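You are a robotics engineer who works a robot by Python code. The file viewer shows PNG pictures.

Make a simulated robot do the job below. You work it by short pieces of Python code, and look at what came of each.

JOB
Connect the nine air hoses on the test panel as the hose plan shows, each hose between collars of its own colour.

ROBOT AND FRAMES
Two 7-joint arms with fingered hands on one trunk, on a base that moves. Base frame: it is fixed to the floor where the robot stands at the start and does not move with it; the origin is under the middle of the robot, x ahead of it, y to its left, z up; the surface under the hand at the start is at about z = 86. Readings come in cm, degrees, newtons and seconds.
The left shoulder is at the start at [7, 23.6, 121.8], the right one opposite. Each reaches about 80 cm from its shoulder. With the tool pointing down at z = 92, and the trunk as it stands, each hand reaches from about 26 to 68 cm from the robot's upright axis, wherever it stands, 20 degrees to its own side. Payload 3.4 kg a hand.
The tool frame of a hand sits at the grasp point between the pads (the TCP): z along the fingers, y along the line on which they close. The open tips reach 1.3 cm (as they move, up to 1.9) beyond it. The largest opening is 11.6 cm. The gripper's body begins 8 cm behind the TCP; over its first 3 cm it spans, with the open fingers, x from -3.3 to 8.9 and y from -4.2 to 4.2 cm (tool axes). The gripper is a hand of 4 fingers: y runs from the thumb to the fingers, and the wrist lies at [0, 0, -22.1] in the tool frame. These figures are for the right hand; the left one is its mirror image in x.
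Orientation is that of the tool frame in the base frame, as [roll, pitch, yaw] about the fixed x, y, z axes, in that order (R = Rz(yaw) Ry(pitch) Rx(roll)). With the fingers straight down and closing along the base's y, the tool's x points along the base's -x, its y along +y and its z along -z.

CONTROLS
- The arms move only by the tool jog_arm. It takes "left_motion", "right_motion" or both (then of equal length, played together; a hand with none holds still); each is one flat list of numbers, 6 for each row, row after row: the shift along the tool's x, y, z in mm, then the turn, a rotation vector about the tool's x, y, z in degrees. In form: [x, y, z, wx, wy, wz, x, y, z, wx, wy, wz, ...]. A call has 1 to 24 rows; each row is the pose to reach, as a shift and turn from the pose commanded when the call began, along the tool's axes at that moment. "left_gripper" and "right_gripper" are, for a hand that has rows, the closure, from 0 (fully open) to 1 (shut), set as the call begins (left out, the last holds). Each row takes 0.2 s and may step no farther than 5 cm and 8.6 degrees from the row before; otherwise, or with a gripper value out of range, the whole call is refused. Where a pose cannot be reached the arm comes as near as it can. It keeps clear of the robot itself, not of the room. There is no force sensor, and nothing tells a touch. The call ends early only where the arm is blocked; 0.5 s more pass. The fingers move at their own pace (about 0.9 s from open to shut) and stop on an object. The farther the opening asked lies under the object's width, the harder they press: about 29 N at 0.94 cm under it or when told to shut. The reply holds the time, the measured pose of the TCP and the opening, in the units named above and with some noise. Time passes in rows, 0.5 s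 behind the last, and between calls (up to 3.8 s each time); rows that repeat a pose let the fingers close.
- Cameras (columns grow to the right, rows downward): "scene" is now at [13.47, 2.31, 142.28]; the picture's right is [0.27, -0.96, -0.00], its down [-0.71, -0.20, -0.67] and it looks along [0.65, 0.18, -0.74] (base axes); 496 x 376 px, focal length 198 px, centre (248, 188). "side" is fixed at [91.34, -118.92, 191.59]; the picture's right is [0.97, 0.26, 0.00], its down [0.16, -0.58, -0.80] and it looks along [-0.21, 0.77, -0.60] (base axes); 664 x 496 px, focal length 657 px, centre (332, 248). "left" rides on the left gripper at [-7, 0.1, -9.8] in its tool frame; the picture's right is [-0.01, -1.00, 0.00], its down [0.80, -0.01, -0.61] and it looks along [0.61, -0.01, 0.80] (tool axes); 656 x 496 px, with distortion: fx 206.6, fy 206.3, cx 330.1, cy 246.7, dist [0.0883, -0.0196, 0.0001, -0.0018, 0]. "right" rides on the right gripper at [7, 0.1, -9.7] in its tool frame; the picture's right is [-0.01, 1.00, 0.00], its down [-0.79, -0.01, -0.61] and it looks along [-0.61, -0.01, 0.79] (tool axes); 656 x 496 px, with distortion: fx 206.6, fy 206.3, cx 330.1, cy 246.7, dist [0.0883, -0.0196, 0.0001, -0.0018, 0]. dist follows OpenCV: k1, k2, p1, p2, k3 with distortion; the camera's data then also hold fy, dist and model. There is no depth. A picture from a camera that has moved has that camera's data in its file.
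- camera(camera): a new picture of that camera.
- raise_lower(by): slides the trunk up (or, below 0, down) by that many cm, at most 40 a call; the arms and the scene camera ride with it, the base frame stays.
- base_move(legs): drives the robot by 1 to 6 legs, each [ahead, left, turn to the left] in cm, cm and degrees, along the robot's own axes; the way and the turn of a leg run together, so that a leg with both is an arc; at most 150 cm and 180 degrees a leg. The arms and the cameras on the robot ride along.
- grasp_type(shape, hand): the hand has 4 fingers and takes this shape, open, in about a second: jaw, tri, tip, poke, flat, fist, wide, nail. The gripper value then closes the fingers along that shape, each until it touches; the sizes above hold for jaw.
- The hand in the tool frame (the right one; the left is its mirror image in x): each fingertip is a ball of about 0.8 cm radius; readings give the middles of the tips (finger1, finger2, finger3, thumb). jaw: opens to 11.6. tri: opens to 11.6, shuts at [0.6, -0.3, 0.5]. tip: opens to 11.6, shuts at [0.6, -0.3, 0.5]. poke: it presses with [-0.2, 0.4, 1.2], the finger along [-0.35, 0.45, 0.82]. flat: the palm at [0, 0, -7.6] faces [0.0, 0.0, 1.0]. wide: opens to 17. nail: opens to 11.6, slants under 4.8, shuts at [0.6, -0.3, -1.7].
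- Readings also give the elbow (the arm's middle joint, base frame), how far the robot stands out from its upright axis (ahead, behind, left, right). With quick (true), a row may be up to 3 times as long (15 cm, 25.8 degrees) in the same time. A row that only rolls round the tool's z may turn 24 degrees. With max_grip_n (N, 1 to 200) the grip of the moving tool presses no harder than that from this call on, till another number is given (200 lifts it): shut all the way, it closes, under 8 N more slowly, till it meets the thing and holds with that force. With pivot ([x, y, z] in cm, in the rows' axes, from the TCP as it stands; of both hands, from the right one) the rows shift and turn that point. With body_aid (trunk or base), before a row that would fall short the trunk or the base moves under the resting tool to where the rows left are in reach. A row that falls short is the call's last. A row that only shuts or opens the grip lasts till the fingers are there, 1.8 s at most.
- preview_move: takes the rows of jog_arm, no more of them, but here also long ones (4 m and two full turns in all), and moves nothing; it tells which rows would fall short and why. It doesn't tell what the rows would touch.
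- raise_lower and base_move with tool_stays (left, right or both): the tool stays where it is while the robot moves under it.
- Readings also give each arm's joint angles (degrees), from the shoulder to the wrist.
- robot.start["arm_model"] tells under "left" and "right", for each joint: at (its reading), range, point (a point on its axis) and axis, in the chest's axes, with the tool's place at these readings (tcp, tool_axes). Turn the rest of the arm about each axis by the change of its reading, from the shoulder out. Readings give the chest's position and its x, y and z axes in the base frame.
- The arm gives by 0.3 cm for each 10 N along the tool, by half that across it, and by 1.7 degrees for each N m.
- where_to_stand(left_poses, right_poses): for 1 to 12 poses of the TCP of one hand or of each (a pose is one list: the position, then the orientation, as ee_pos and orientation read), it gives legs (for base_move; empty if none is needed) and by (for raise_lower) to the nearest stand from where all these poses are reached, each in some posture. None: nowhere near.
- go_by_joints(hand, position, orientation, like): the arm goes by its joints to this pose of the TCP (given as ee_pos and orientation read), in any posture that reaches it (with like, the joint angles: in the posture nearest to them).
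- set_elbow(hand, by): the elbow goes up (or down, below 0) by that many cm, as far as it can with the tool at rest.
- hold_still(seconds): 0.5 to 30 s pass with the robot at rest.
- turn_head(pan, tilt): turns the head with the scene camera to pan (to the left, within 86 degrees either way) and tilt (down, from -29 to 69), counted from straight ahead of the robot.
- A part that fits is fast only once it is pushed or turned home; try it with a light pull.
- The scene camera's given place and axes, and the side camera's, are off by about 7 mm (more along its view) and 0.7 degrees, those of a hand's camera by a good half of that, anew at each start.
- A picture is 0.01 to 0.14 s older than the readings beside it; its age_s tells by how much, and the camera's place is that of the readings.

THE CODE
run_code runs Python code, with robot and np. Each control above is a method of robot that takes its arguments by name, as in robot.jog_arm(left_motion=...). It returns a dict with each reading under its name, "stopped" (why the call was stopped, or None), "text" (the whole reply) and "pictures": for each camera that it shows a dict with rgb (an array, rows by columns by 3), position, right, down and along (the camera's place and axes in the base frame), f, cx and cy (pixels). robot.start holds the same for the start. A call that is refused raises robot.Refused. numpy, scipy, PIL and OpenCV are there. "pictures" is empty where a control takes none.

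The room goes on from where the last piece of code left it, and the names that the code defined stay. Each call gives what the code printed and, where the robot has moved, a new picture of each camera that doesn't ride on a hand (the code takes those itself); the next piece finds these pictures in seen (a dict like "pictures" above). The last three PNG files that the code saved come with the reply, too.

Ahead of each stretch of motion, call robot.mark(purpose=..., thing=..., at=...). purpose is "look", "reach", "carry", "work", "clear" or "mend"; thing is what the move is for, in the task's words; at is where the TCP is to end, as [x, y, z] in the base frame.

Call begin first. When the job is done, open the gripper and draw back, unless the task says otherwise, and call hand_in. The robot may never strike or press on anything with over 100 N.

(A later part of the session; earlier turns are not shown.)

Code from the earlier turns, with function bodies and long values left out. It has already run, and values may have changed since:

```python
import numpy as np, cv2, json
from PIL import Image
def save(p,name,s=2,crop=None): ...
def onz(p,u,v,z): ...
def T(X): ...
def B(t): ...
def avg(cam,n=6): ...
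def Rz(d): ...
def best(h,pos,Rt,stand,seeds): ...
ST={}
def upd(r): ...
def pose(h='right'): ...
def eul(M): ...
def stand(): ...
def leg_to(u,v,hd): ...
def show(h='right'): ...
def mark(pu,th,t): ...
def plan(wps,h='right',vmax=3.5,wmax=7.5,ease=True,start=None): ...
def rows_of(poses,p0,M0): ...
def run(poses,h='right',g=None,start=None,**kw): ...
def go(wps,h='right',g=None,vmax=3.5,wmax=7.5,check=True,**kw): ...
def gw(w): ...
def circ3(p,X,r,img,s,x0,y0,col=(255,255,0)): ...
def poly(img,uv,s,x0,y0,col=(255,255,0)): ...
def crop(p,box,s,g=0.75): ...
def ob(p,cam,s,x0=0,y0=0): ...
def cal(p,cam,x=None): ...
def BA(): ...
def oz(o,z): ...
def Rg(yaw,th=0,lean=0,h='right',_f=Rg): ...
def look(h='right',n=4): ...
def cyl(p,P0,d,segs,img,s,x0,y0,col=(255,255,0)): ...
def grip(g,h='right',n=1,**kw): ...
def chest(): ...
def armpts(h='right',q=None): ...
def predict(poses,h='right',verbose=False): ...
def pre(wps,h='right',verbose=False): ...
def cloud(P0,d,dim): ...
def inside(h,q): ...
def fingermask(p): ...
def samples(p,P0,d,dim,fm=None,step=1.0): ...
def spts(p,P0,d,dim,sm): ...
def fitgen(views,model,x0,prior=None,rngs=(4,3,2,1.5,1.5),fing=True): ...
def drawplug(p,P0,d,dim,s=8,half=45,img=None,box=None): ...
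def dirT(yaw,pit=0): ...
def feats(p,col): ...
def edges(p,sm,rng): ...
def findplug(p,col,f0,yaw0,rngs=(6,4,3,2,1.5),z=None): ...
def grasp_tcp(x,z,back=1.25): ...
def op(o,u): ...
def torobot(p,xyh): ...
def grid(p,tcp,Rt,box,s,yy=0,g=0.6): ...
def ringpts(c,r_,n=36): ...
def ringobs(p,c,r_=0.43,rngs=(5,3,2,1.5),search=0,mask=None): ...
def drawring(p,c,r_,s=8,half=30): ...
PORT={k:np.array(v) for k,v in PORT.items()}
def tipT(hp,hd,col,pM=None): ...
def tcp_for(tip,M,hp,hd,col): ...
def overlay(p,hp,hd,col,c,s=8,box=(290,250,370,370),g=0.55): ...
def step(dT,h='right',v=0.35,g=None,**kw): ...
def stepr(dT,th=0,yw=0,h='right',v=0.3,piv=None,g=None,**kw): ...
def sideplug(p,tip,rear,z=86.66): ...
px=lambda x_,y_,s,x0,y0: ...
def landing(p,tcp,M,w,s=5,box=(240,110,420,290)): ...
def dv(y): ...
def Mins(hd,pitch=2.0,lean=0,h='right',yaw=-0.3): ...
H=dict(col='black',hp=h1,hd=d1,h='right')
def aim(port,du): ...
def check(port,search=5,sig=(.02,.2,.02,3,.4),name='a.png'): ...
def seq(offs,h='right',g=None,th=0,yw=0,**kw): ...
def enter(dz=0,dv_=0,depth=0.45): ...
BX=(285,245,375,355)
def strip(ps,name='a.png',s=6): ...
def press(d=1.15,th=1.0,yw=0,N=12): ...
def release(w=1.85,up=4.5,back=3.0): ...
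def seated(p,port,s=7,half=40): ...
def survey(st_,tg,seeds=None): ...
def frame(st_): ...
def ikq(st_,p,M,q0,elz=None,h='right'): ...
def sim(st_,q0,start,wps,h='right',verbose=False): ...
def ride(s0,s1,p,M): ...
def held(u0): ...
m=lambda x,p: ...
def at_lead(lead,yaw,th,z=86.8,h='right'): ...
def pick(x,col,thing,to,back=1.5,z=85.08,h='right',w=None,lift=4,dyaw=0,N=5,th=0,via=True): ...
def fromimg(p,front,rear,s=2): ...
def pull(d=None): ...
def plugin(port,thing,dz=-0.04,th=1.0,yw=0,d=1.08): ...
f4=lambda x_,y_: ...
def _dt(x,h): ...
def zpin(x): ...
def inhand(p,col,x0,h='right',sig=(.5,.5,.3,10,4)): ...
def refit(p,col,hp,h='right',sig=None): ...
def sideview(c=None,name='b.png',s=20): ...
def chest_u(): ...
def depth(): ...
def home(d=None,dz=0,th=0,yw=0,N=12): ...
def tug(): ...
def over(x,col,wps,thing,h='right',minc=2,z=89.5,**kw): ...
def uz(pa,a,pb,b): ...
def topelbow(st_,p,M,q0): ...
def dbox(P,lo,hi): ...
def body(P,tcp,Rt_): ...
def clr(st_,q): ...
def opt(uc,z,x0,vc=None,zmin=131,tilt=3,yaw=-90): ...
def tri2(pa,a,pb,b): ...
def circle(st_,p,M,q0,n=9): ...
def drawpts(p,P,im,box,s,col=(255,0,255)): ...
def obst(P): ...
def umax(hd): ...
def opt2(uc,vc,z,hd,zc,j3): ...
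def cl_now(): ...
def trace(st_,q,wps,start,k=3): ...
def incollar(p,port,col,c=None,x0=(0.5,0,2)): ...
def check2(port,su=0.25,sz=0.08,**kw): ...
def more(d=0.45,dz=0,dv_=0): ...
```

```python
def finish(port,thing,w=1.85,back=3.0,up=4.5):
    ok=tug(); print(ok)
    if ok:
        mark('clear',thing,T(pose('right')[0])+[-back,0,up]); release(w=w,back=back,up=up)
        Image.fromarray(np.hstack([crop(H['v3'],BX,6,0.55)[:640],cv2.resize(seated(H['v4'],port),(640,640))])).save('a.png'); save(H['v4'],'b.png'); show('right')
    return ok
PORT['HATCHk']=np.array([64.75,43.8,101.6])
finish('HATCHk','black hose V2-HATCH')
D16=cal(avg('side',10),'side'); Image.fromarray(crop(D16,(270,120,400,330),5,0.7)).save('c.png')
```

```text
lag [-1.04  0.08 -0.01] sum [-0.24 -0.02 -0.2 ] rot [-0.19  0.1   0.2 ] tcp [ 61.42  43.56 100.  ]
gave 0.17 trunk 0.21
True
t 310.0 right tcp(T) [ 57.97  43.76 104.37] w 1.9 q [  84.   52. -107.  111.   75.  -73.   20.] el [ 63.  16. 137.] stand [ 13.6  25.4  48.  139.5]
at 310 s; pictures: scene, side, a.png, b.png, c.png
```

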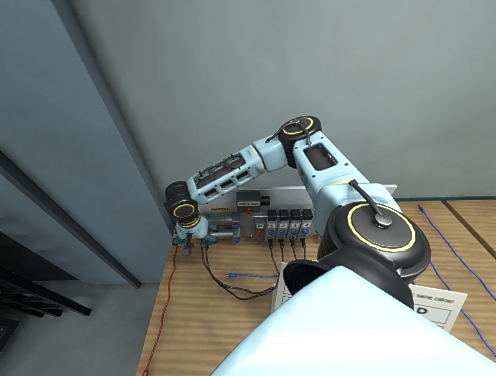

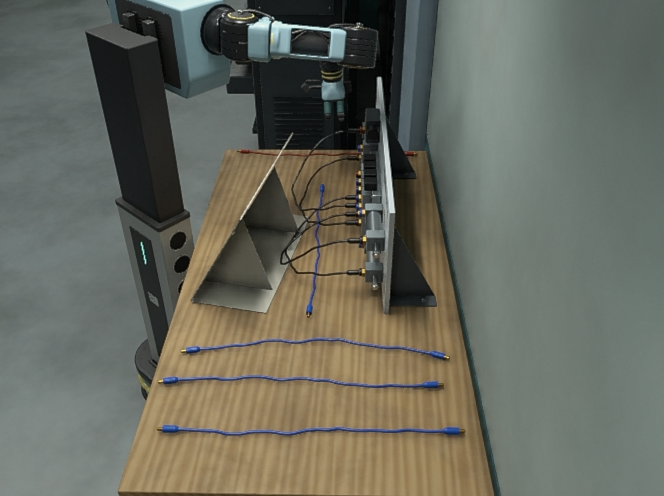

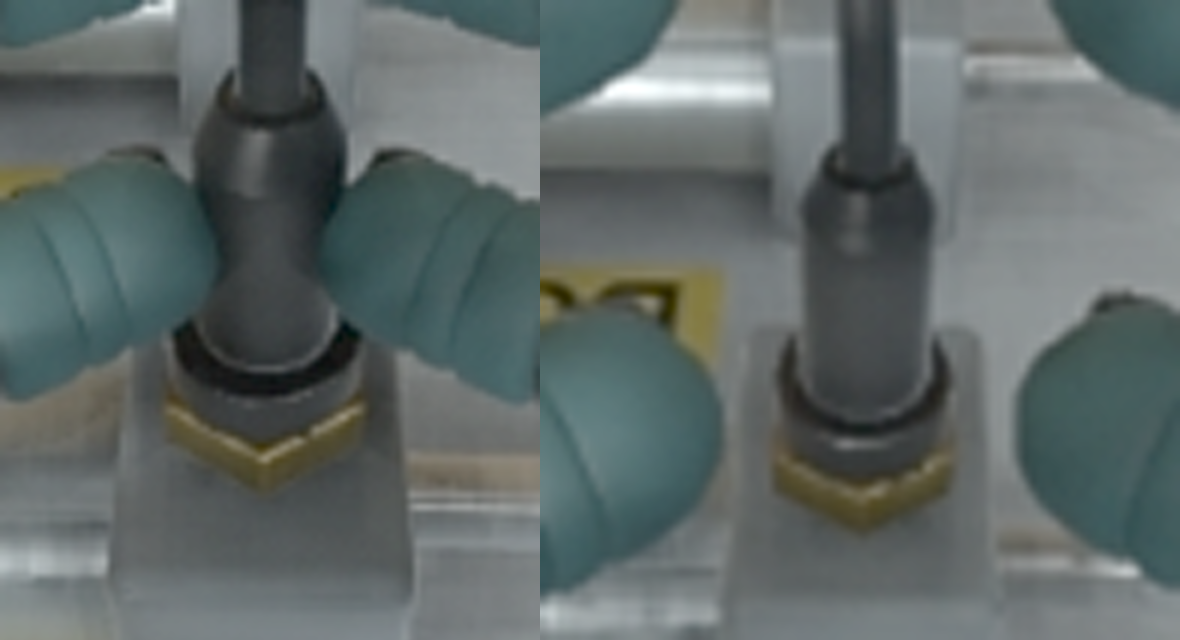

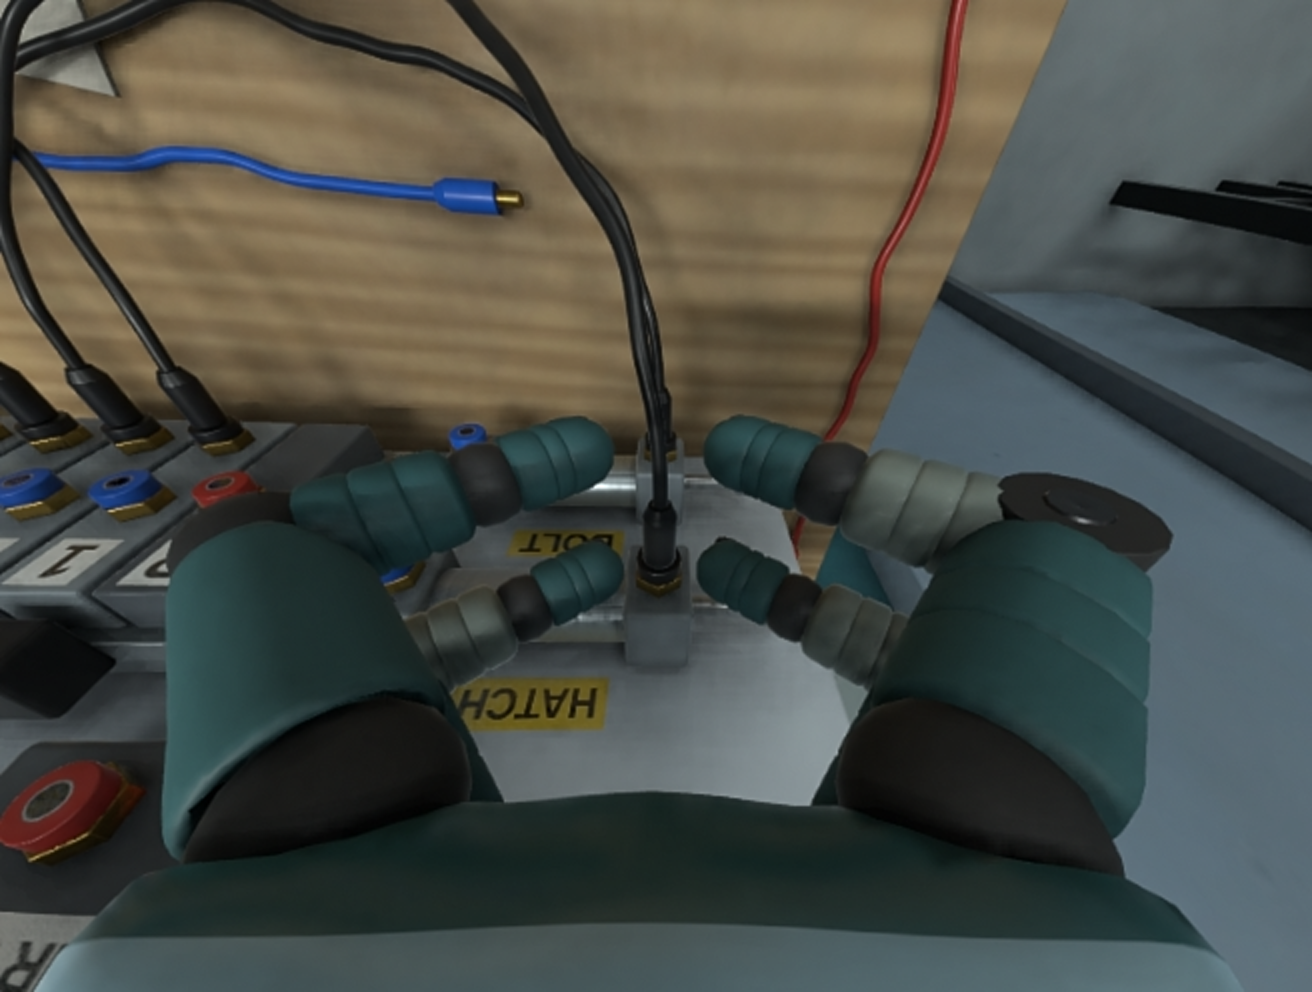

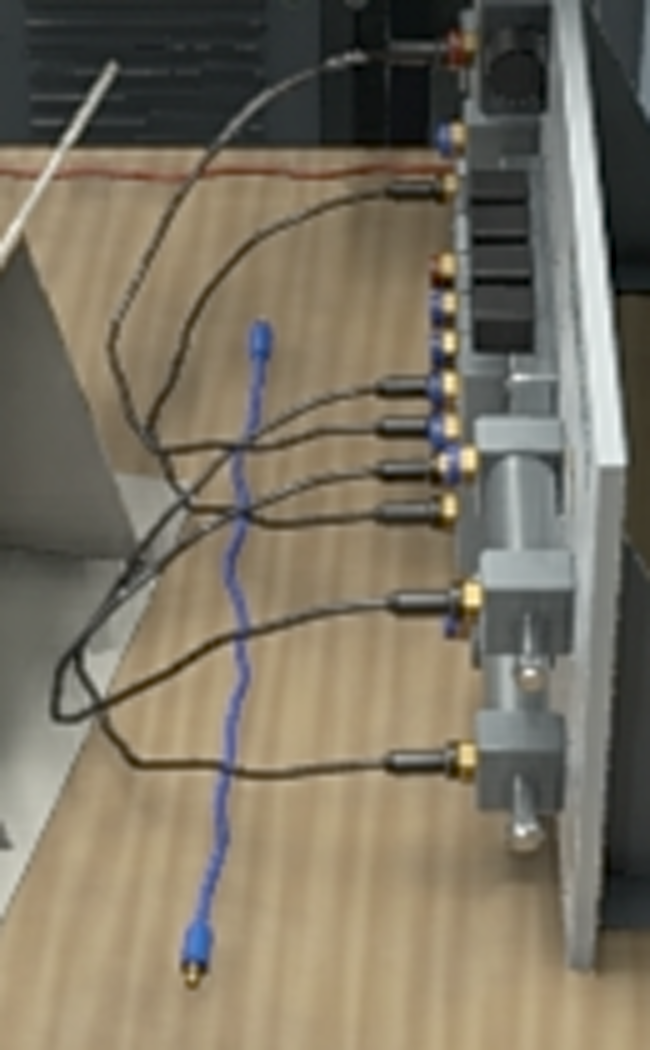

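```python
p=H['v4']
a,b=[T(onz(p,*px(*xy,2,0,0),86.66))[:2] for xy in((498,197),(434,193))]; x=np.r_[a,np.degrees(np.arctan2(*(a-b)[::-1]))]
x,im=findplug(p,'blue',x,x[2]); Image.fromarray(im).save('c.png')
pl=look('left',6); Image.fromarray(crop(pl,(380,40,560,220),6,0.6)).save('a.png')
Sx=cal(avg('scene',8),'scene'); Image.fromarray(crop(Sx,(180,210,320,320),8,0.7)).save('b.png')
```

```text
plug [54.12 35.24 89.1 ] rms 0.48
at 310 s; pictures: c.png, a.png, b.png
```

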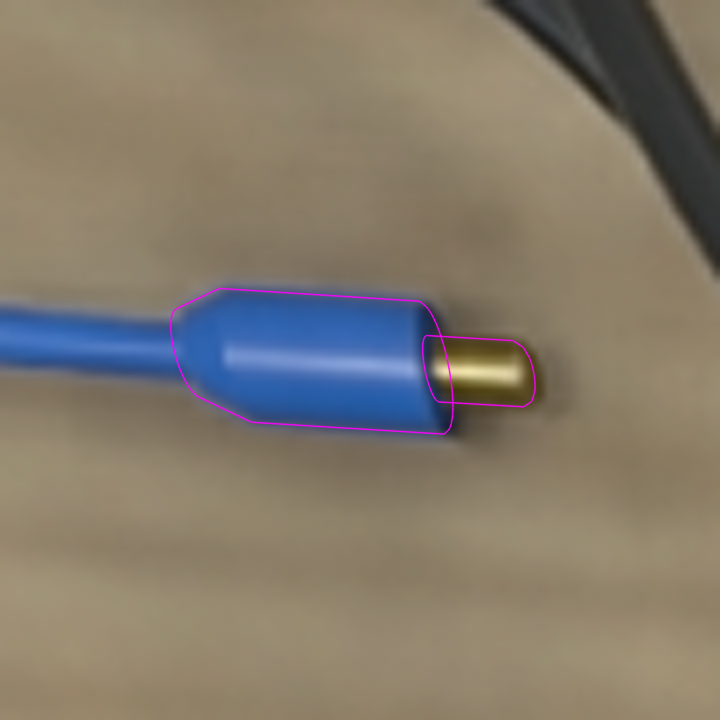

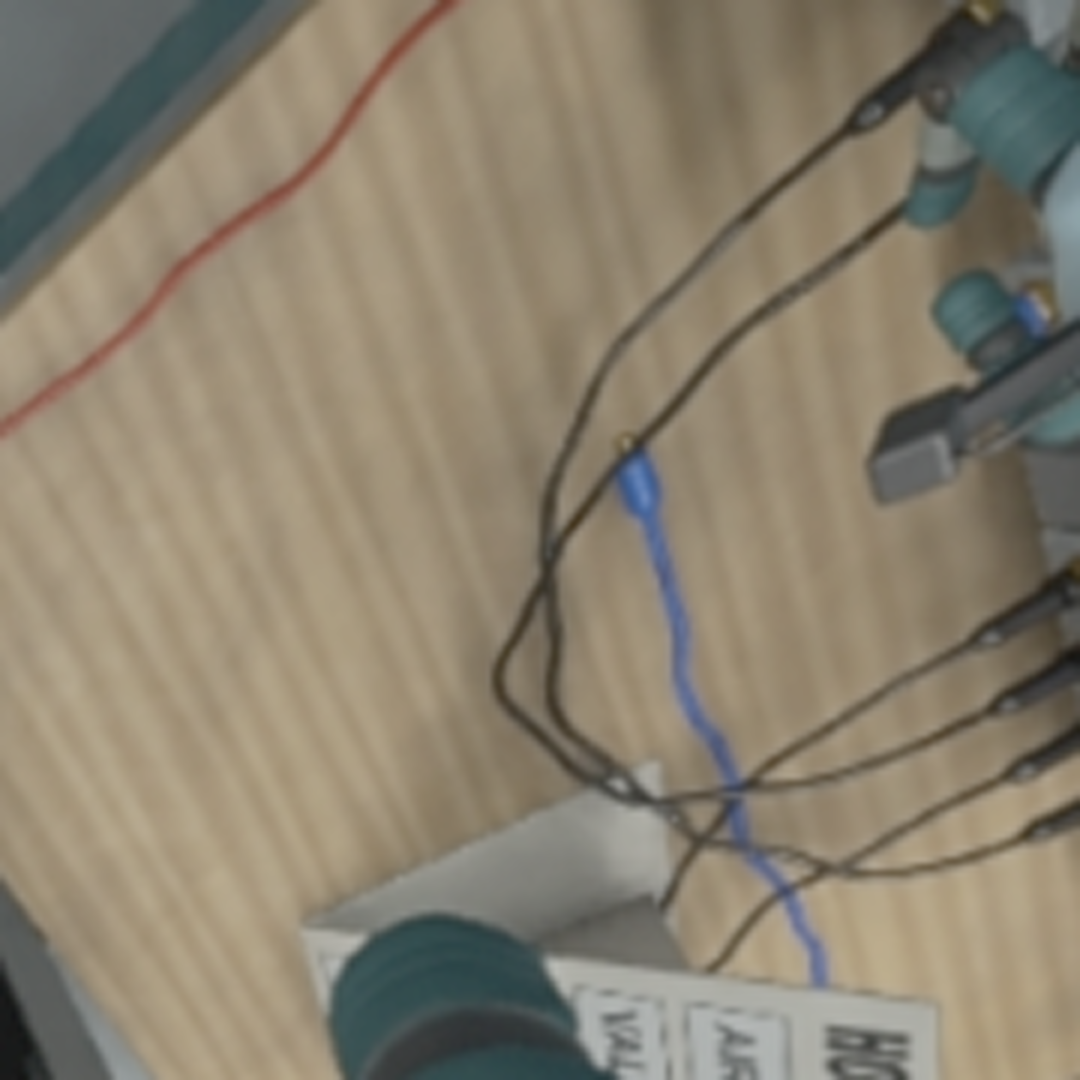

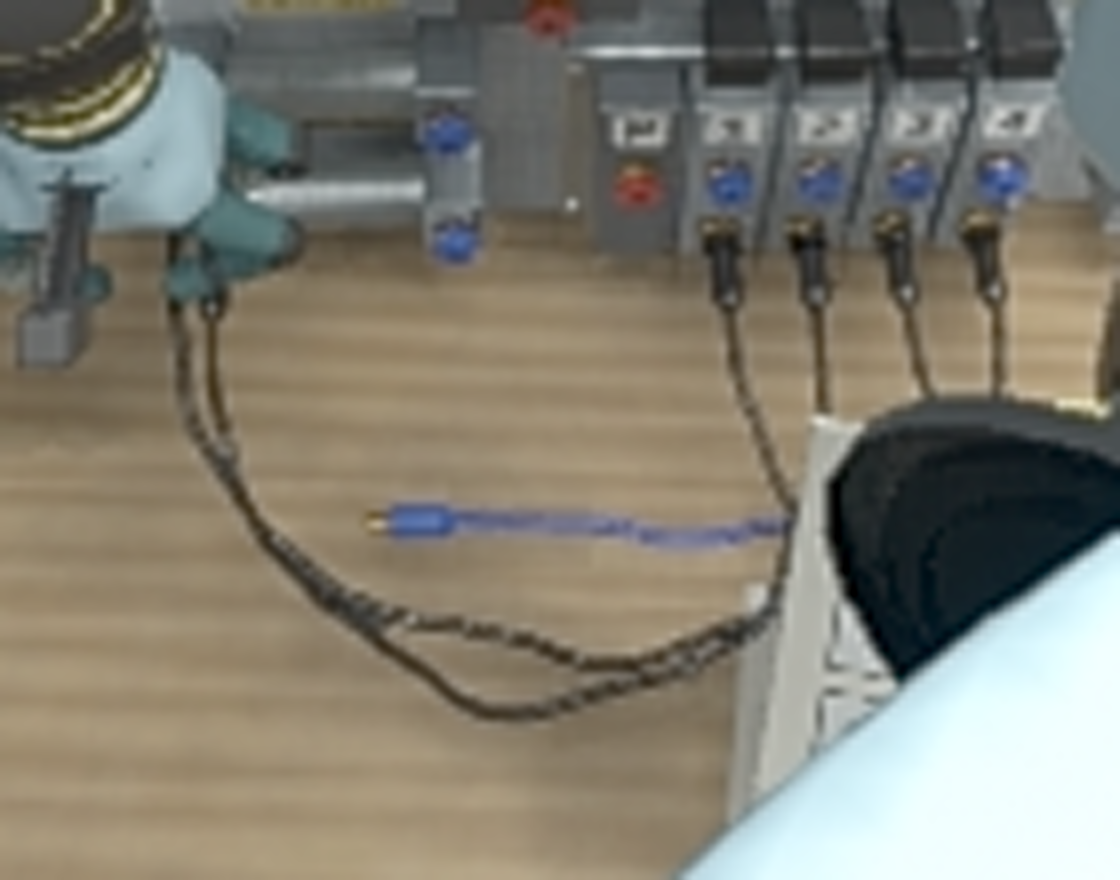

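```python
wps=[([55.5,39,106],Rg(30)),([54.2,32.5,100],Rg(80))]
q=trace(stand(),np.array(ST['right_joint angles']),wps+[(grasp_tcp(x,85,1.5),Rg(x[2]))],pose('right'),4)
ex=[([53,38,100],Rg(88,12)),([51,50,118],Rg(85,25)),([49,50,136],Rg(70,25,10)),([47,44,153],Rg(20,5,25)),([38,40,151],Rg(-35,-12,22)),([37,39,142],Rg(-50,-12,15))]
q=trace(stand(),q,ex,(B(grasp_tcp(x,85,1.5)),Rg(x[2])),5)
lay=[([44,35.5,127],Rg(-45,-5,8)),([54,29,115],Rg(-30,0,3)),([57,18,110],Rg(-12,2,0)),([57.6,9,103],Rg(0,3,0)),([57.6,6.8,97.5],Rg(0,3,0)),([60.6,6.8,96.2],Rg(0,3,0))]
q=trace(stand(),q,lay,(B(ex[-1][0]),ex[-1][1]),4)
```

```text
[ 58.  43. 105.] [  85.   52. -107.  111.   76.  -73.   16.] 0.0 [ 63.  15. 137.] {'panel': 3.5, 'gus': 12.1, 'wall': 19.0, 'sign': 20.2}
[ 55.  39. 106.] [  87.   62. -109.  122.   77.  -73.  -12.] 0.0 [ 63.  11. 138.] {'panel': 4.5, 'gus': 15.0, 'wall': 19.2, 'sign': 13.2}
[ 54.  34. 103.] [  86.   69. -115.  128.   70.  -69.  -40.] 0.0 [ 62.   7. 137.] {'panel': 4.9, 'gus': 16.4, 'wall': 20.0, 'sign': 6.7}
[54. 32. 97.] [  80.   67. -121.  123.   61.  -60.  -59.] 0.0 [ 62.   8. 136.] {'panel': 5.4, 'gus': 17.1, 'wall': 20.0, 'sign': 7.4}
[54. 32. 85.] [  65.   52. -124.  101.   54.  -44.  -61.] 0.0 [ 61.  13. 130.] {'panel': 3.7, 'gus': 17.3, 'wall': 20.5, 'sign': 7.2}
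[54. 32. 87.] [  67.   54. -124.  105.   53.  -45.  -60.] 0.0 [ 62.  12. 131.] {'panel': 4.2, 'gus': 17.2, 'wall': 20.3, 'sign': 7.3}
[ 53.  39. 102.] [  82.   66. -116.  129.   58.  -55.  -58.] 0.0 [ 62.   8. 136.] {'panel': 6.9, 'gus': 15.9, 'wall': 19.8, 'sign': 9.4}
[ 51.  50. 116.] [  95.   56. -102.  129.   73.  -63.  -51.] 0.0 [ 63.  13. 140.] {'panel': 13.3, 'gus': 21.8, 'wall': 18.9, 'sign': 19.6}
[ 49.  50. 133.] [111.  54. -85. 125.  99. -78. -40.] 0.0 [ 62.  13. 146.] {'panel': 25.9, 'gus': 35.8, 'wall': 19.8, 'sign': 23.1}
[ 48.  47. 149.] [128.  48. -77. 106. 120. -95. -11.] 0.0 [ 60.  14. 153.] {'panel': 31.1, 'gus': 47.4, 'wall': 22.2, 'sign': 23.2}
[ 44.  42. 153.] [139.  49. -78. 107. 129. -98.  30.] 0.0 [ 58.  12. 155.] {'panel': 32.3, 'gus': 48.2, 'wall': 24.0, 'sign': 23.2}
[ 38.  40. 150.] [150.  46. -82. 117. 136. -94.  76.] 0.0 [ 55.  10. 158.] {'panel': 33.2, 'gus': 49.4, 'wall': 26.5, 'sign': 23.2}
[ 37.  39. 142.] [149.  48. -88. 131. 135. -85.  94.] 0.0 [ 56.  10. 157.] {'panel': 33.0, 'gus': 49.0, 'wall': 25.8, 'sign': 23.2}
[ 38.  39. 140.] [148.  49. -90. 134. 133. -84.  94.] 0.0 [ 57.  10. 156.] {'panel': 32.8, 'gus': 48.5, 'wall': 25.2, 'sign': 23.2}
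[ 43.  36. 128.] [ 135.   60. -104.  144.  118.  -83.   84.] 1.4 [ 60.   9. 150.] {'panel': 28.8, 'gus': 38.0, 'wall': 21.8, 'sign': 23.2}
[ 52.  31. 118.] [ 112.   82. -111.  144.   92.  -86.   54.] 1.3 [ 60.   2. 141.] {'panel': 14.8, 'gus': 25.9, 'wall': 22.2, 'sign': 15.5}
[ 56.  22. 112.] [  96.  109. -111.  144.   77.  -83.   12.] 1.0 [ 52.  -8. 138.] {'panel': 6.9, 'gus': 25.7, 'wall': 26.9, 'sign': 8.4}
[ 58.  10. 104.] [  84.  132. -119.  140.   62.  -65.  -27.] 0.0 [ 41. -12. 140.] {'panel': 3.4, 'gus': 24.7, 'wall': 27.5, 'sign': 3.4}
[61.  7. 96.] [  88.  123. -134.  123.   59.  -51.  -31.] 0.0 [ 45. -11. 138.] {'panel': 0.5, 'gus': 20.0, 'wall': 24.6, 'sign': 8.3}
at 310 s; pictures: none, as the robot has not moved
```

```python
S2=(8,20.5,37,139.5); st2=ride(stand(),S2,*pose('right')); print(T(st2[0]))
q=trace(S2,np.array(ST['right_joint angles']),[([54.5,31.5,101],Rg(60)),(grasp_tcp(x,89.5,1.5),Rg(x[2])),(grasp_tcp(x,85,1.5),Rg(x[2]))],st2,5)
ex=[([53.5,37,100],Rg(88,12)),([52.5,43,118],Rg(85,25)),([52,41,137],Rg(60,22,12)),([50,38,154],Rg(10,5,27)),([39,39,152],Rg(-35,-12,22)),([37,39,142],Rg(-50,-12,15))]
q=trace(S2,q,ex,(B(grasp_tcp(x,85,1.5)),Rg(x[2])),6)
q=trace(S2,q,lay,(B(ex[-1][0]),ex[-1][1]),4)
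back=[([58,8,106],Rg(0,2)),([55,24,111],Rg(40)),([40,40,100],Rg(100)),([35,43,85],Rg(125))]
q=trace(S2,q,back,(B(lay[-1][0]),lay[-1][1]),5)
q=trace(S2,q,[([44,42,102],Rg(60)),([56,33,100],Rg(5,3)),([61,32.2,90.4],Rg(0,4))],(B(back[-1][0]),back[-1][1]),5)
```

```text
[ 55.1   30.   104.38]
[ 55.  30. 104.] [  84.   51. -107.  109.   76.  -72.   16.] 0.0 [ 55.   2. 137.] {'panel': 5.9, 'gus': 18.6, 'wall': 27.3, 'sign': 7.8}
[ 55.  31. 103.] [  85.   49. -109.  107.   78.  -69.  -20.] 0.0 [ 55.   3. 137.] {'panel': 5.2, 'gus': 18.8, 'wall': 27.2, 'sign': 5.5}
[ 54.  32. 101.] [  83.   46. -111.  102.   79.  -65.  -56.] 0.0 [ 55.   4. 136.] {'panel': 4.9, 'gus': 17.8, 'wall': 27.2, 'sign': 4.7}
[54. 32. 86.] [  67.   32. -117.   78.   75.  -49.  -86.] 0.0 [ 53.   9. 129.] {'panel': 5.4, 'gus': 17.3, 'wall': 29.3, 'sign': 4.2}
[54. 32. 85.] [  65.   30. -117.   75.   75.  -48.  -87.] 0.0 [ 52.  10. 128.] {'panel': 5.4, 'gus': 17.3, 'wall': 29.7, 'sign': 3.5}
[54. 32. 87.] [  68.   32. -116.   79.   74.  -49.  -85.] 0.0 [ 53.   9. 129.] {'panel': 5.5, 'gus': 17.1, 'wall': 29.2, 'sign': 4.3}
[ 53.  40. 106.] [  86.   45. -107.  106.   77.  -56.  -75.] 0.0 [ 55.   4. 137.] {'panel': 6.9, 'gus': 16.7, 'wall': 27.0, 'sign': 9.2}
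[ 52.  42. 126.] [103.  48. -92. 112.  94. -70. -61.] 0.0 [ 55.   3. 144.] {'panel': 21.2, 'gus': 29.9, 'wall': 27.4, 'sign': 21.5}
[ 51.  39. 147.] [123.  43. -82.  95. 115. -91. -30.] 0.0 [ 52.   3. 152.] {'panel': 33.9, 'gus': 44.1, 'wall': 29.8, 'sign': 25.7}
[ 46.  38. 154.] [135.  38. -83.  91. 124. -95.  19.] 0.0 [ 49.   4. 156.] {'panel': 37.5, 'gus': 49.1, 'wall': 32.7, 'sign': 25.8}
[ 37.  39. 144.] [140.  35. -92. 112. 127. -82.  74.] 0.0 [ 48.   4. 158.] {'panel': 38.5, 'gus': 50.5, 'wall': 34.1, 'sign': 25.8}
[ 37.  39. 142.] [140.  35. -94. 115. 126. -81.  77.] 0.0 [ 48.   5. 158.] {'panel': 38.4, 'gus': 50.4, 'wall': 33.9, 'sign': 25.8}
[ 38.  39. 140.] [138.  36. -95. 117. 124. -80.  76.] 0.0 [ 49.   4. 157.] {'panel': 38.0, 'gus': 49.9, 'wall': 33.4, 'sign': 25.8}
[ 43.  36. 128.] [ 128.   43. -107.  125.  112.  -75.   69.] 0.0 [ 52.   3. 153.] {'panel': 28.7, 'gus': 38.2, 'wall': 30.3, 'sign': 25.2}
[ 52.  31. 118.] [ 118.   52. -120.  121.   99.  -71.   45.] 0.0 [ 53.   0. 147.] {'panel': 15.4, 'gus': 27.0, 'wall': 28.6, 'sign': 14.7}
[ 56.  22. 112.] [ 116.   69. -130.  123.   88.  -72.   16.] 0.0 [ 52.  -7. 143.] {'panel': 7.6, 'gus': 26.5, 'wall': 28.2, 'sign': 8.0}
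[ 58.  10. 104.] [ 112.   94. -138.  125.   70.  -69.  -16.] 0.0 [ 45. -16. 138.] {'panel': 3.4, 'gus': 24.7, 'wall': 27.5, 'sign': 3.4}
[61.  7. 96.] [ 104.   84. -146.  109.   72.  -49.  -21.] 0.0 [ 48. -13. 138.] {'panel': 0.5, 'gus': 20.0, 'wall': 24.6, 'sign': 8.3}
[60.  7. 98.] [ 106.   89. -143.  113.   71.  -56.  -23.] 0.0 [ 46. -15. 138.] {'panel': 1.0, 'gus': 20.3, 'wall': 25.0, 'sign': 7.4}
[ 57.  14. 109.] [ 113.   89. -130.  127.   79.  -76.  -31.] 0.0 [ 46. -14. 139.] {'panel': 5.5, 'gus': 29.4, 'wall': 27.7, 'sign': 6.1}
[ 53.  28. 110.] [ 107.   53. -123.  119.   90.  -69.  -44.] 0.0 [ 54.   0. 143.] {'panel': 8.7, 'gus': 23.9, 'wall': 27.7, 'sign': 6.3}
[ 42.  38. 103.] [  94.   24. -121.  108.   84.  -61.  -58.] 0.0 [ 54.  14. 140.] {'panel': 17.4, 'gus': 25.5, 'wall': 28.3, 'sign': 9.4}
[36. 43. 89.] [  75.    3. -127.   83.   77.  -52.  -82.] 0.0 [ 48.  22. 131.] {'panel': 17.6, 'gus': 30.2, 'wall': 34.2, 'sign': 10.6}
[35. 43. 85.] [  68.   -2. -129.   72.   76.  -49.  -90.] 0.0 [ 45.  23. 128.] {'panel': 17.2, 'gus': 30.5, 'wall': 36.6, 'sign': 8.4}
[35. 43. 87.] [  71.   -0. -128.   76.   76.  -50.  -86.] 0.0 [ 46.  23. 129.] {'panel': 17.2, 'gus': 30.3, 'wall': 35.7, 'sign': 9.2}
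[40. 43. 99.] [  86.   13. -119.   95.   83.  -60.  -53.] 0.0 [ 51.  19. 136.] {'panel': 19.7, 'gus': 27.0, 'wall': 30.5, 'sign': 13.2}
[ 46.  41. 102.] [  90.   23. -118.   97.   86.  -63.  -26.] 0.0 [ 53.  15. 138.] {'panel': 13.4, 'gus': 21.4, 'wall': 28.5, 'sign': 13.5}
[ 54.  34. 101.] [  90.   38. -121.  100.   82.  -60.   -1.] 0.0 [ 55.   7. 138.] {'panel': 6.2, 'gus': 17.0, 'wall': 27.0, 'sign': 9.6}
[61. 32. 90.] [  76.   32. -122.   74.   83.  -49.   -3.] 0.0 [ 54.  10. 132.] {'panel': 0.1, 'gus': 12.5, 'wall': 24.6, 'sign': 9.3}
at 310 s; pictures: none, as the robot has not moved
```

```python
mark('reach','blue hose for V4-BOLT (under the black ones)',grasp_tcp(x,85.1,1.5))
r=upd(robot.base_move(legs=[leg_to(8,20.8,37)])); show('right'); print(r['stopped'])
x=over(x,'blue',[([54.8,32,101],Rg(60))],'blue hose for V4-BOLT (under the black ones)',minc=0.5,g=gw(1.9),max_grip_n=200); print(cl_now()); save(H['top'],'b.png')
```

```text
t 312.1 right tcp(T) [ 55.12  30.42 104.29] w 1.9 q [  85.   52. -107.  111.   75.  -73.   20.] el [ 55.   2. 137.] stand [  7.9  21.1  36.8 139.5]
None
(array([2.06, 6.48]), array([  66.,   32., -118.,   78.,   74.,  -48.,  -85.]), np.float64(0.0))
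t 315.6 right tcp(T) [54.08 31.69 89.73] w 1.9 q [  71.   38. -116.   88.   73.  -53.  -82.] el [ 54.   8. 131.] stand [  7.9  21.1  36.8 139.5]
plug [53.94 35.56 89.44] rms 0.16
{'panel': 5.9, 'gus': 18.0, 'wall': 28.4, 'sign': 5.3}
at 316 s; pictures: scene, side, a.png, b.png
```

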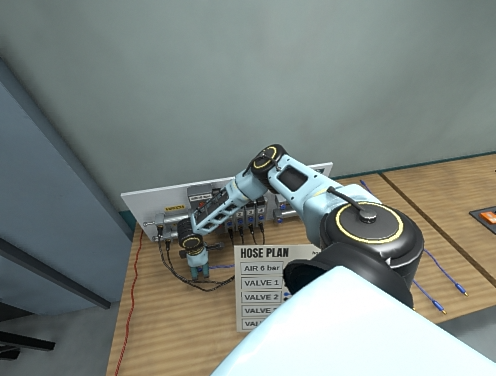

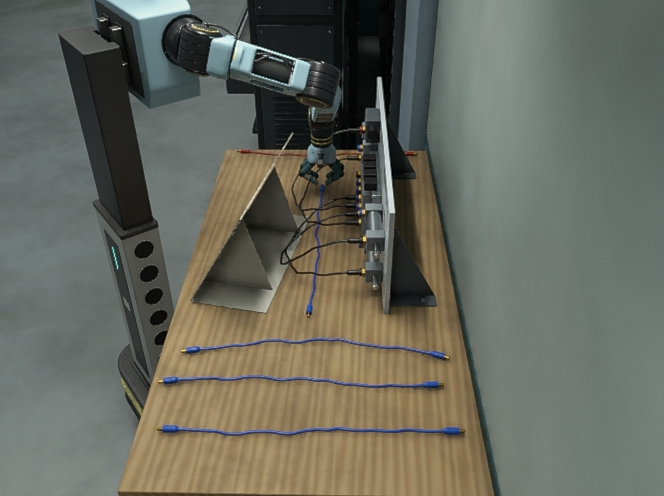

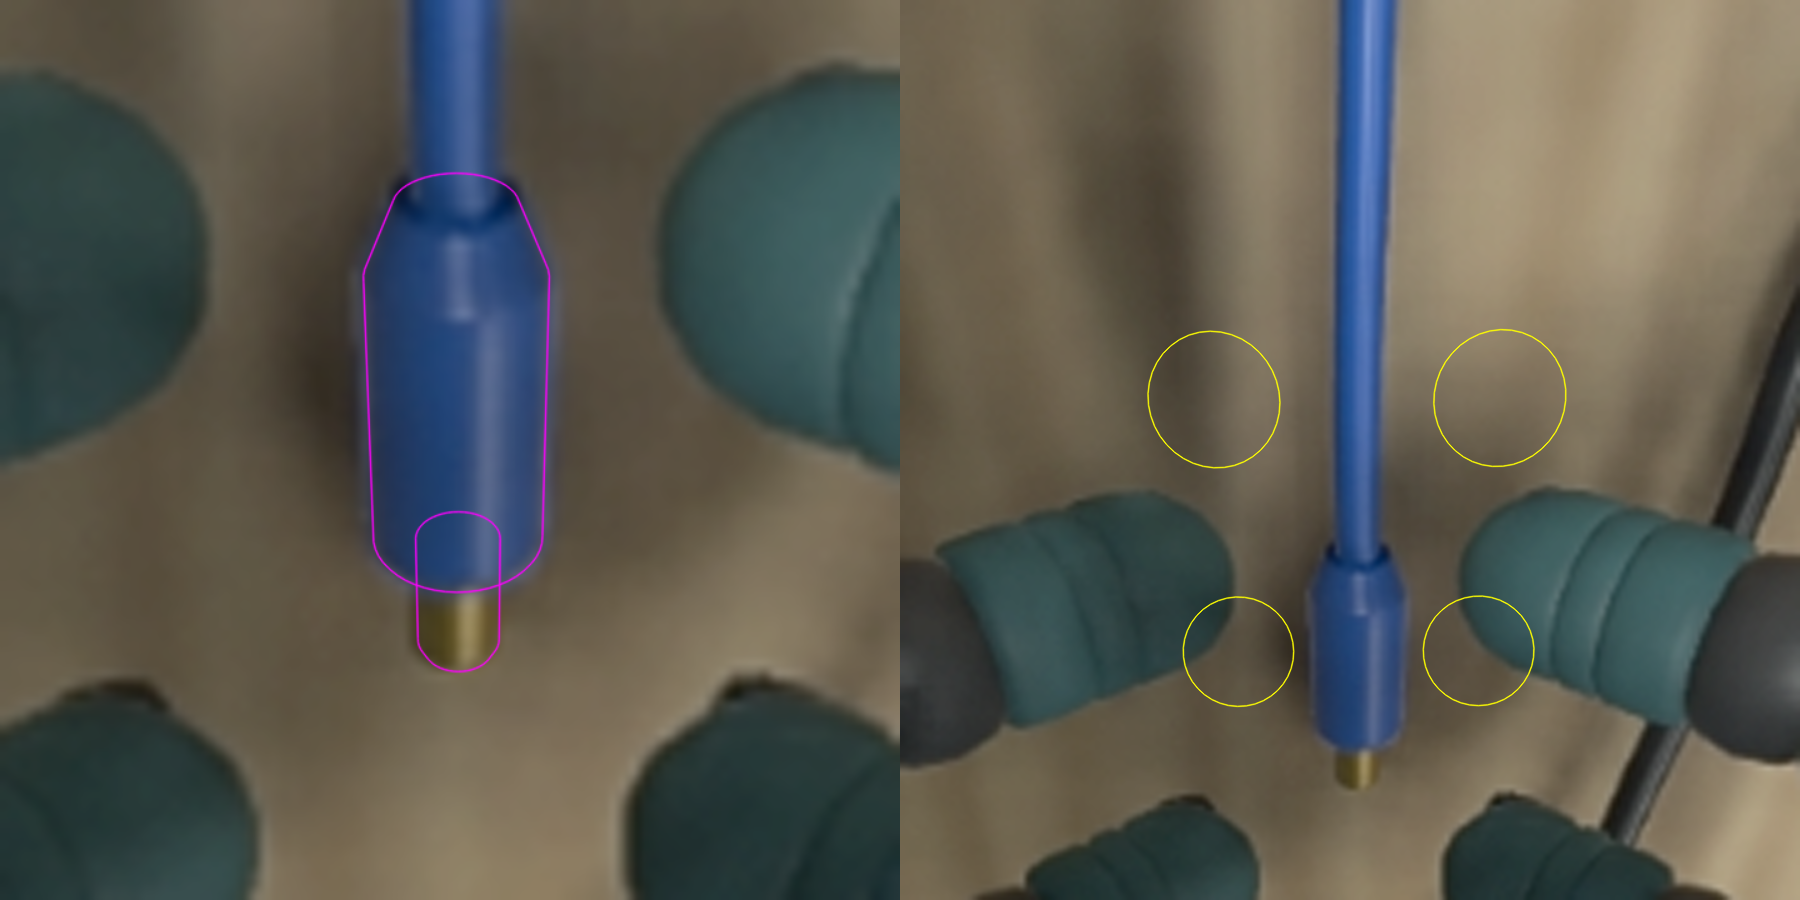

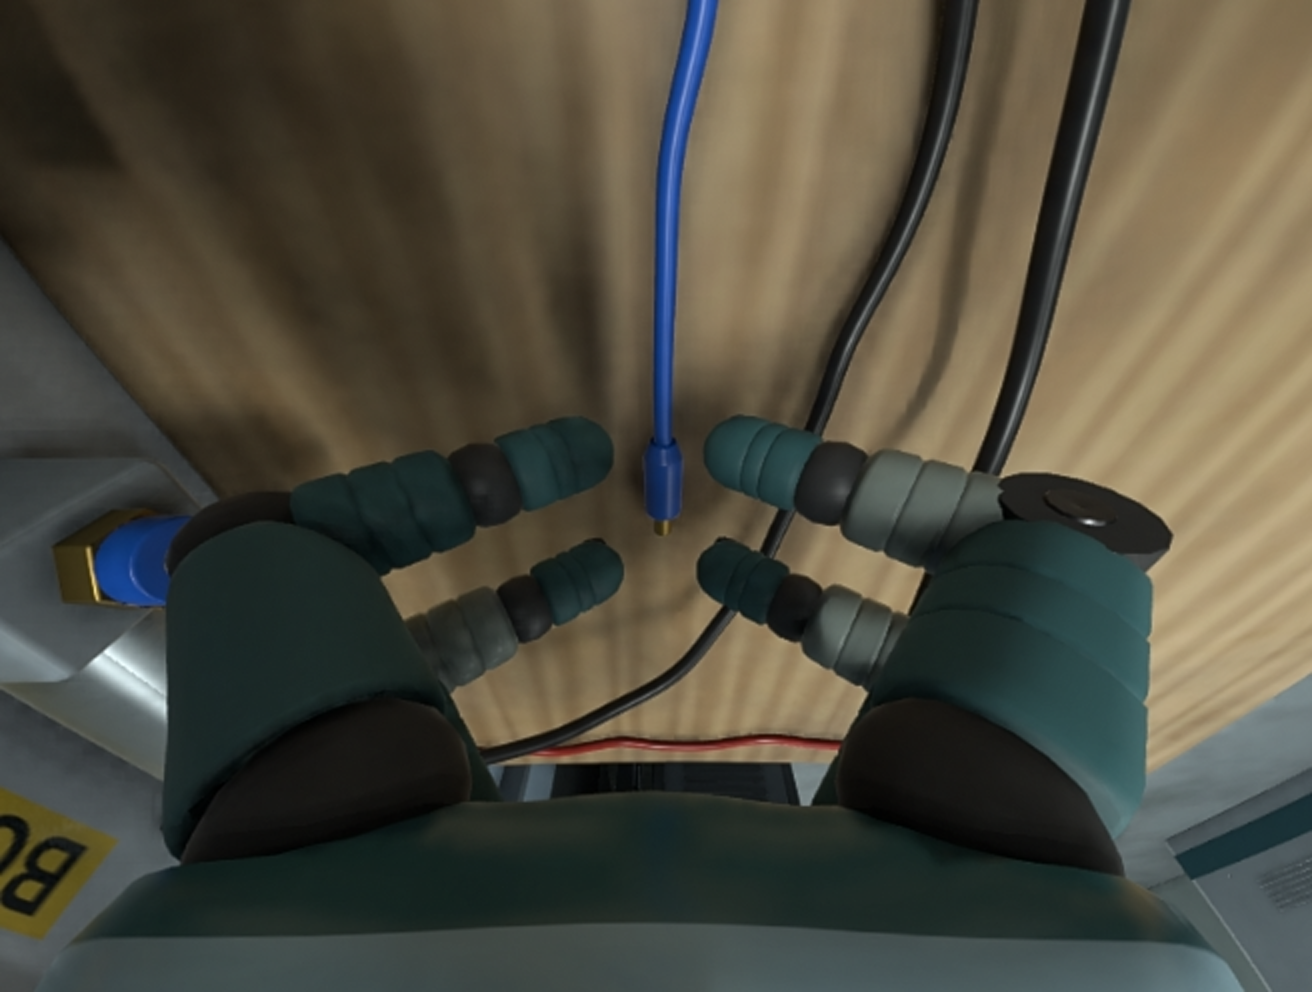

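```python
pick(x,'blue','blue hose V4-BOLT: out from under the black hoses, to valve 4 blue collar',PORT['V4b']+[-5,0,-1.7],back=1.5,z=84.95)
print(cl_now())
r=go([([53.7,34,99],Rg(88,10)),([52.8,42,113],Rg(86,22)),([52.3,43,124],Rg(78,25,5))],vmax=3.0); show('right')
D1=cal(robot.camera(camera='side')['pictures']['side'],'side'); Image.fromarray(crop(D1,(270,60,400,330),4,0.7)).save('c.png')
p1=look('right',1); save(p1,'b.png')
```

```text
down err [-0.04  0.17  0.28]
[[1.97, 1.03, -1.8], [-1.92, 1.41, -1.81], [-1.87, -1.4, -1.81], [1.83, -0.8, -1.8]]
[[1.97, 1.03, -1.8], [-1.89, 1.35, -1.78], [-1.88, -1.25, -1.76], [1.83, -0.8, -1.8]]
inhand [-2.97  0.1  -1.48 -1.48 -2.35] rms 0.31
{'panel': 6.3, 'gus': 17.8, 'wall': 28.6, 'sign': 4.9}
t 327.9 right tcp(T) [ 52.32  43.27 123.96] w 0.46 q [102.  49. -95. 113.  93. -66. -65.] el [ 55.   3. 143.] stand [  7.9  21.1  36.8 139.4]
at 329 s; pictures: scene, side, a.png, c.png, b.png
```

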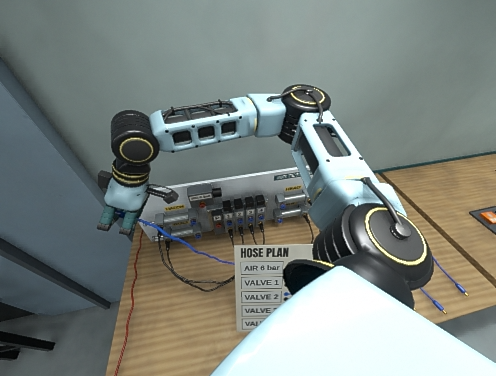

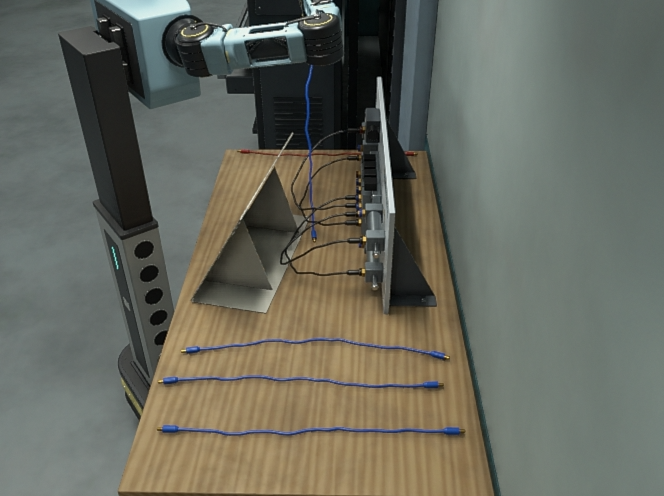

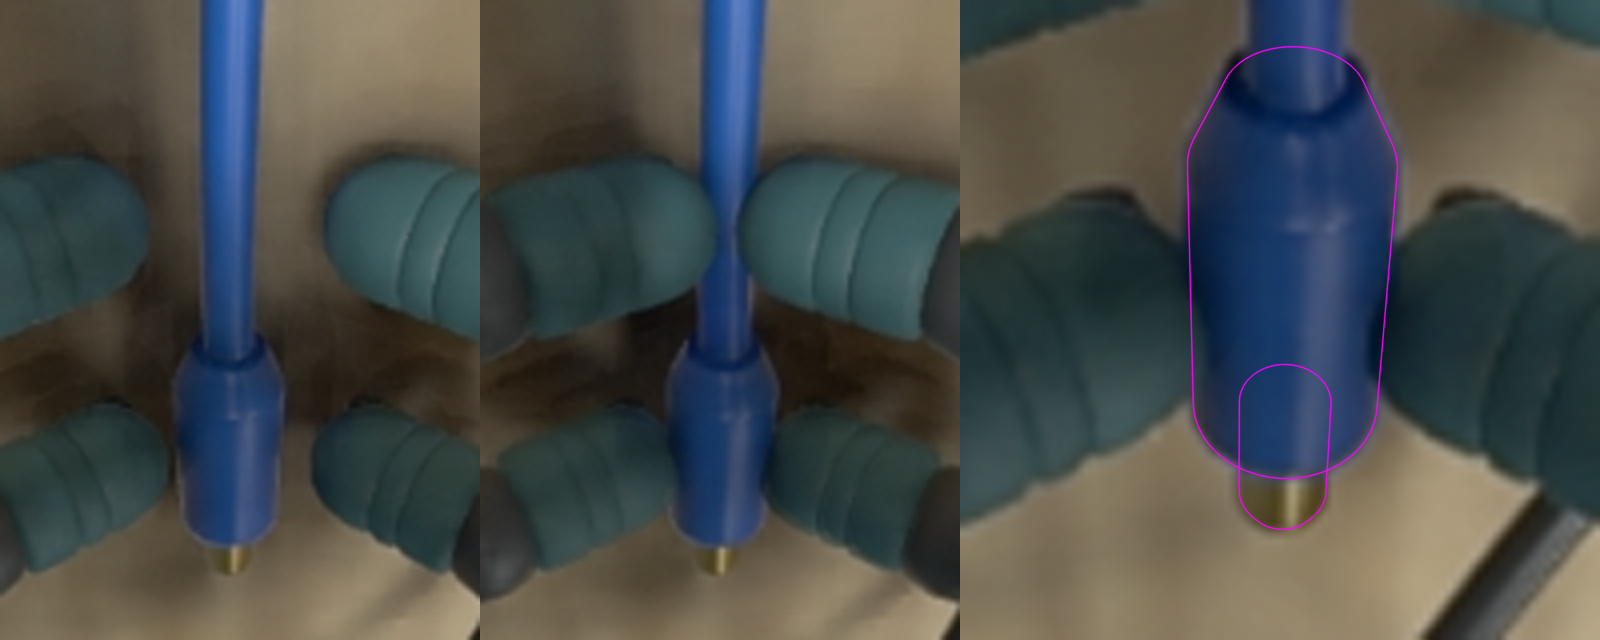

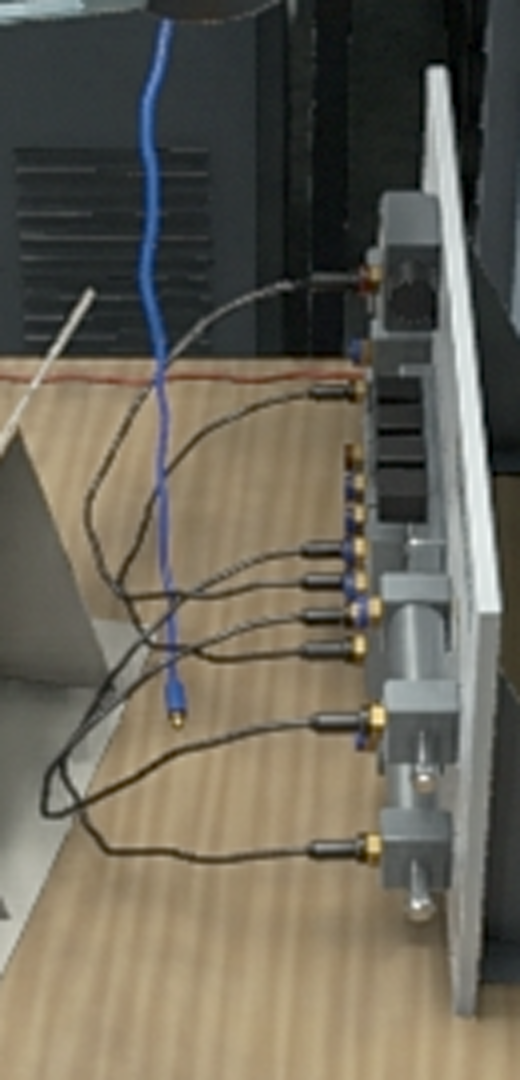

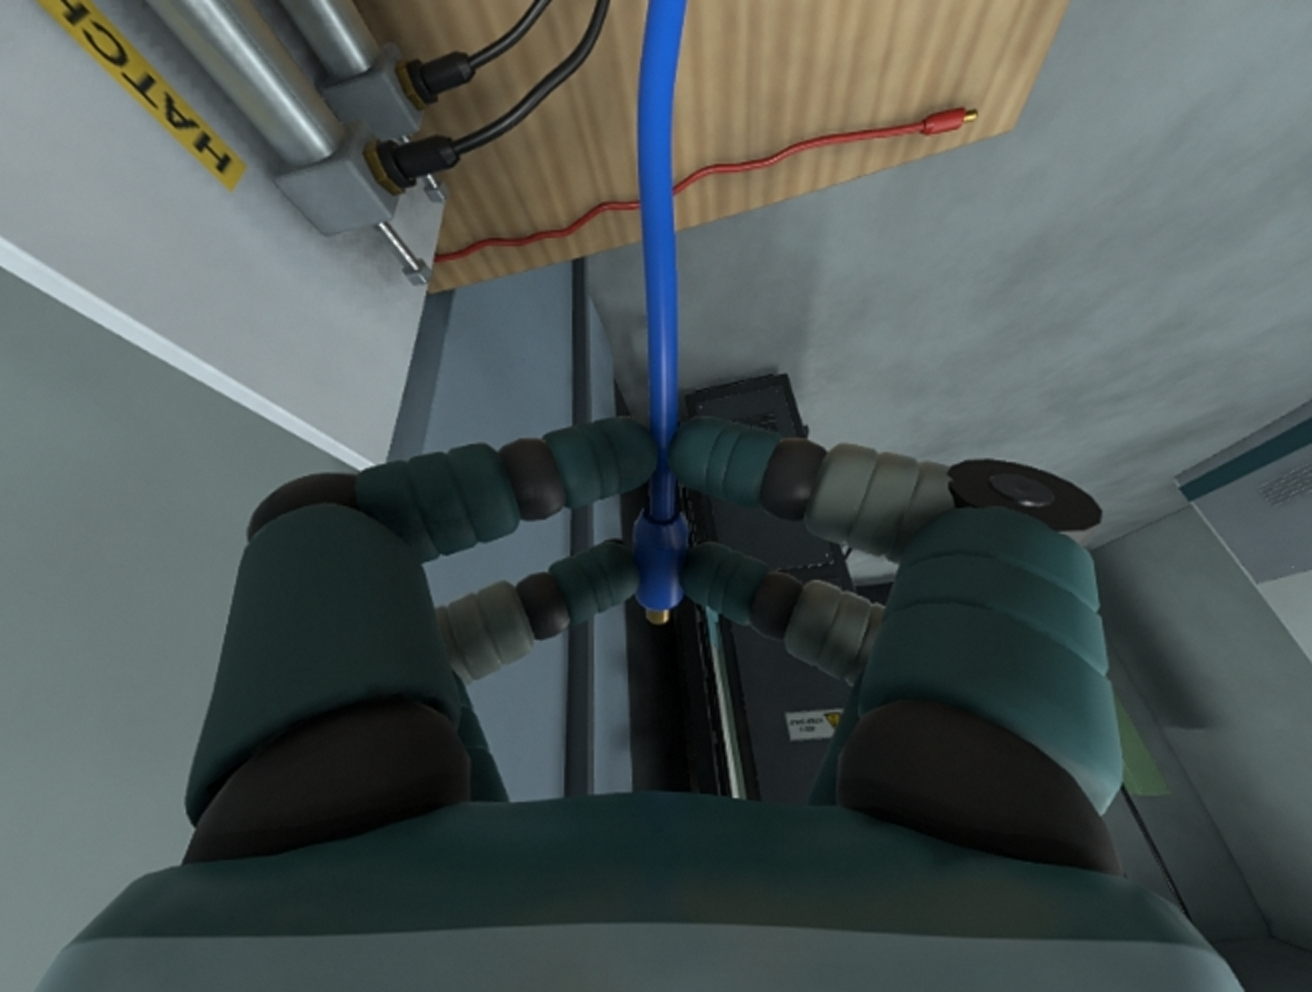

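```python
r=go([([52,42,137],Rg(60,22,12)),([51,37,148],Rg(30,12,22)),([50,35,156],Rg(5,3,27))],vmax=2.5); show('right')
D1=cal(robot.camera(camera='side')['pictures']['side'],'side'); Image.fromarray(crop(D1,(270,60,400,330),4,0.7)).save('c.png')
p1=look('right',1); save(p1,'b.png')
```

```text
t 337.6 right tcp(T) [ 50.06  34.76 156.06] w 0.43 q [ 136.   44.  -81.   87.  125. -102.    0.] el [ 50.   2. 155.] stand [  7.9  21.1  36.8 139.5]
at 339 s; pictures: scene, side, c.png, b.png
```

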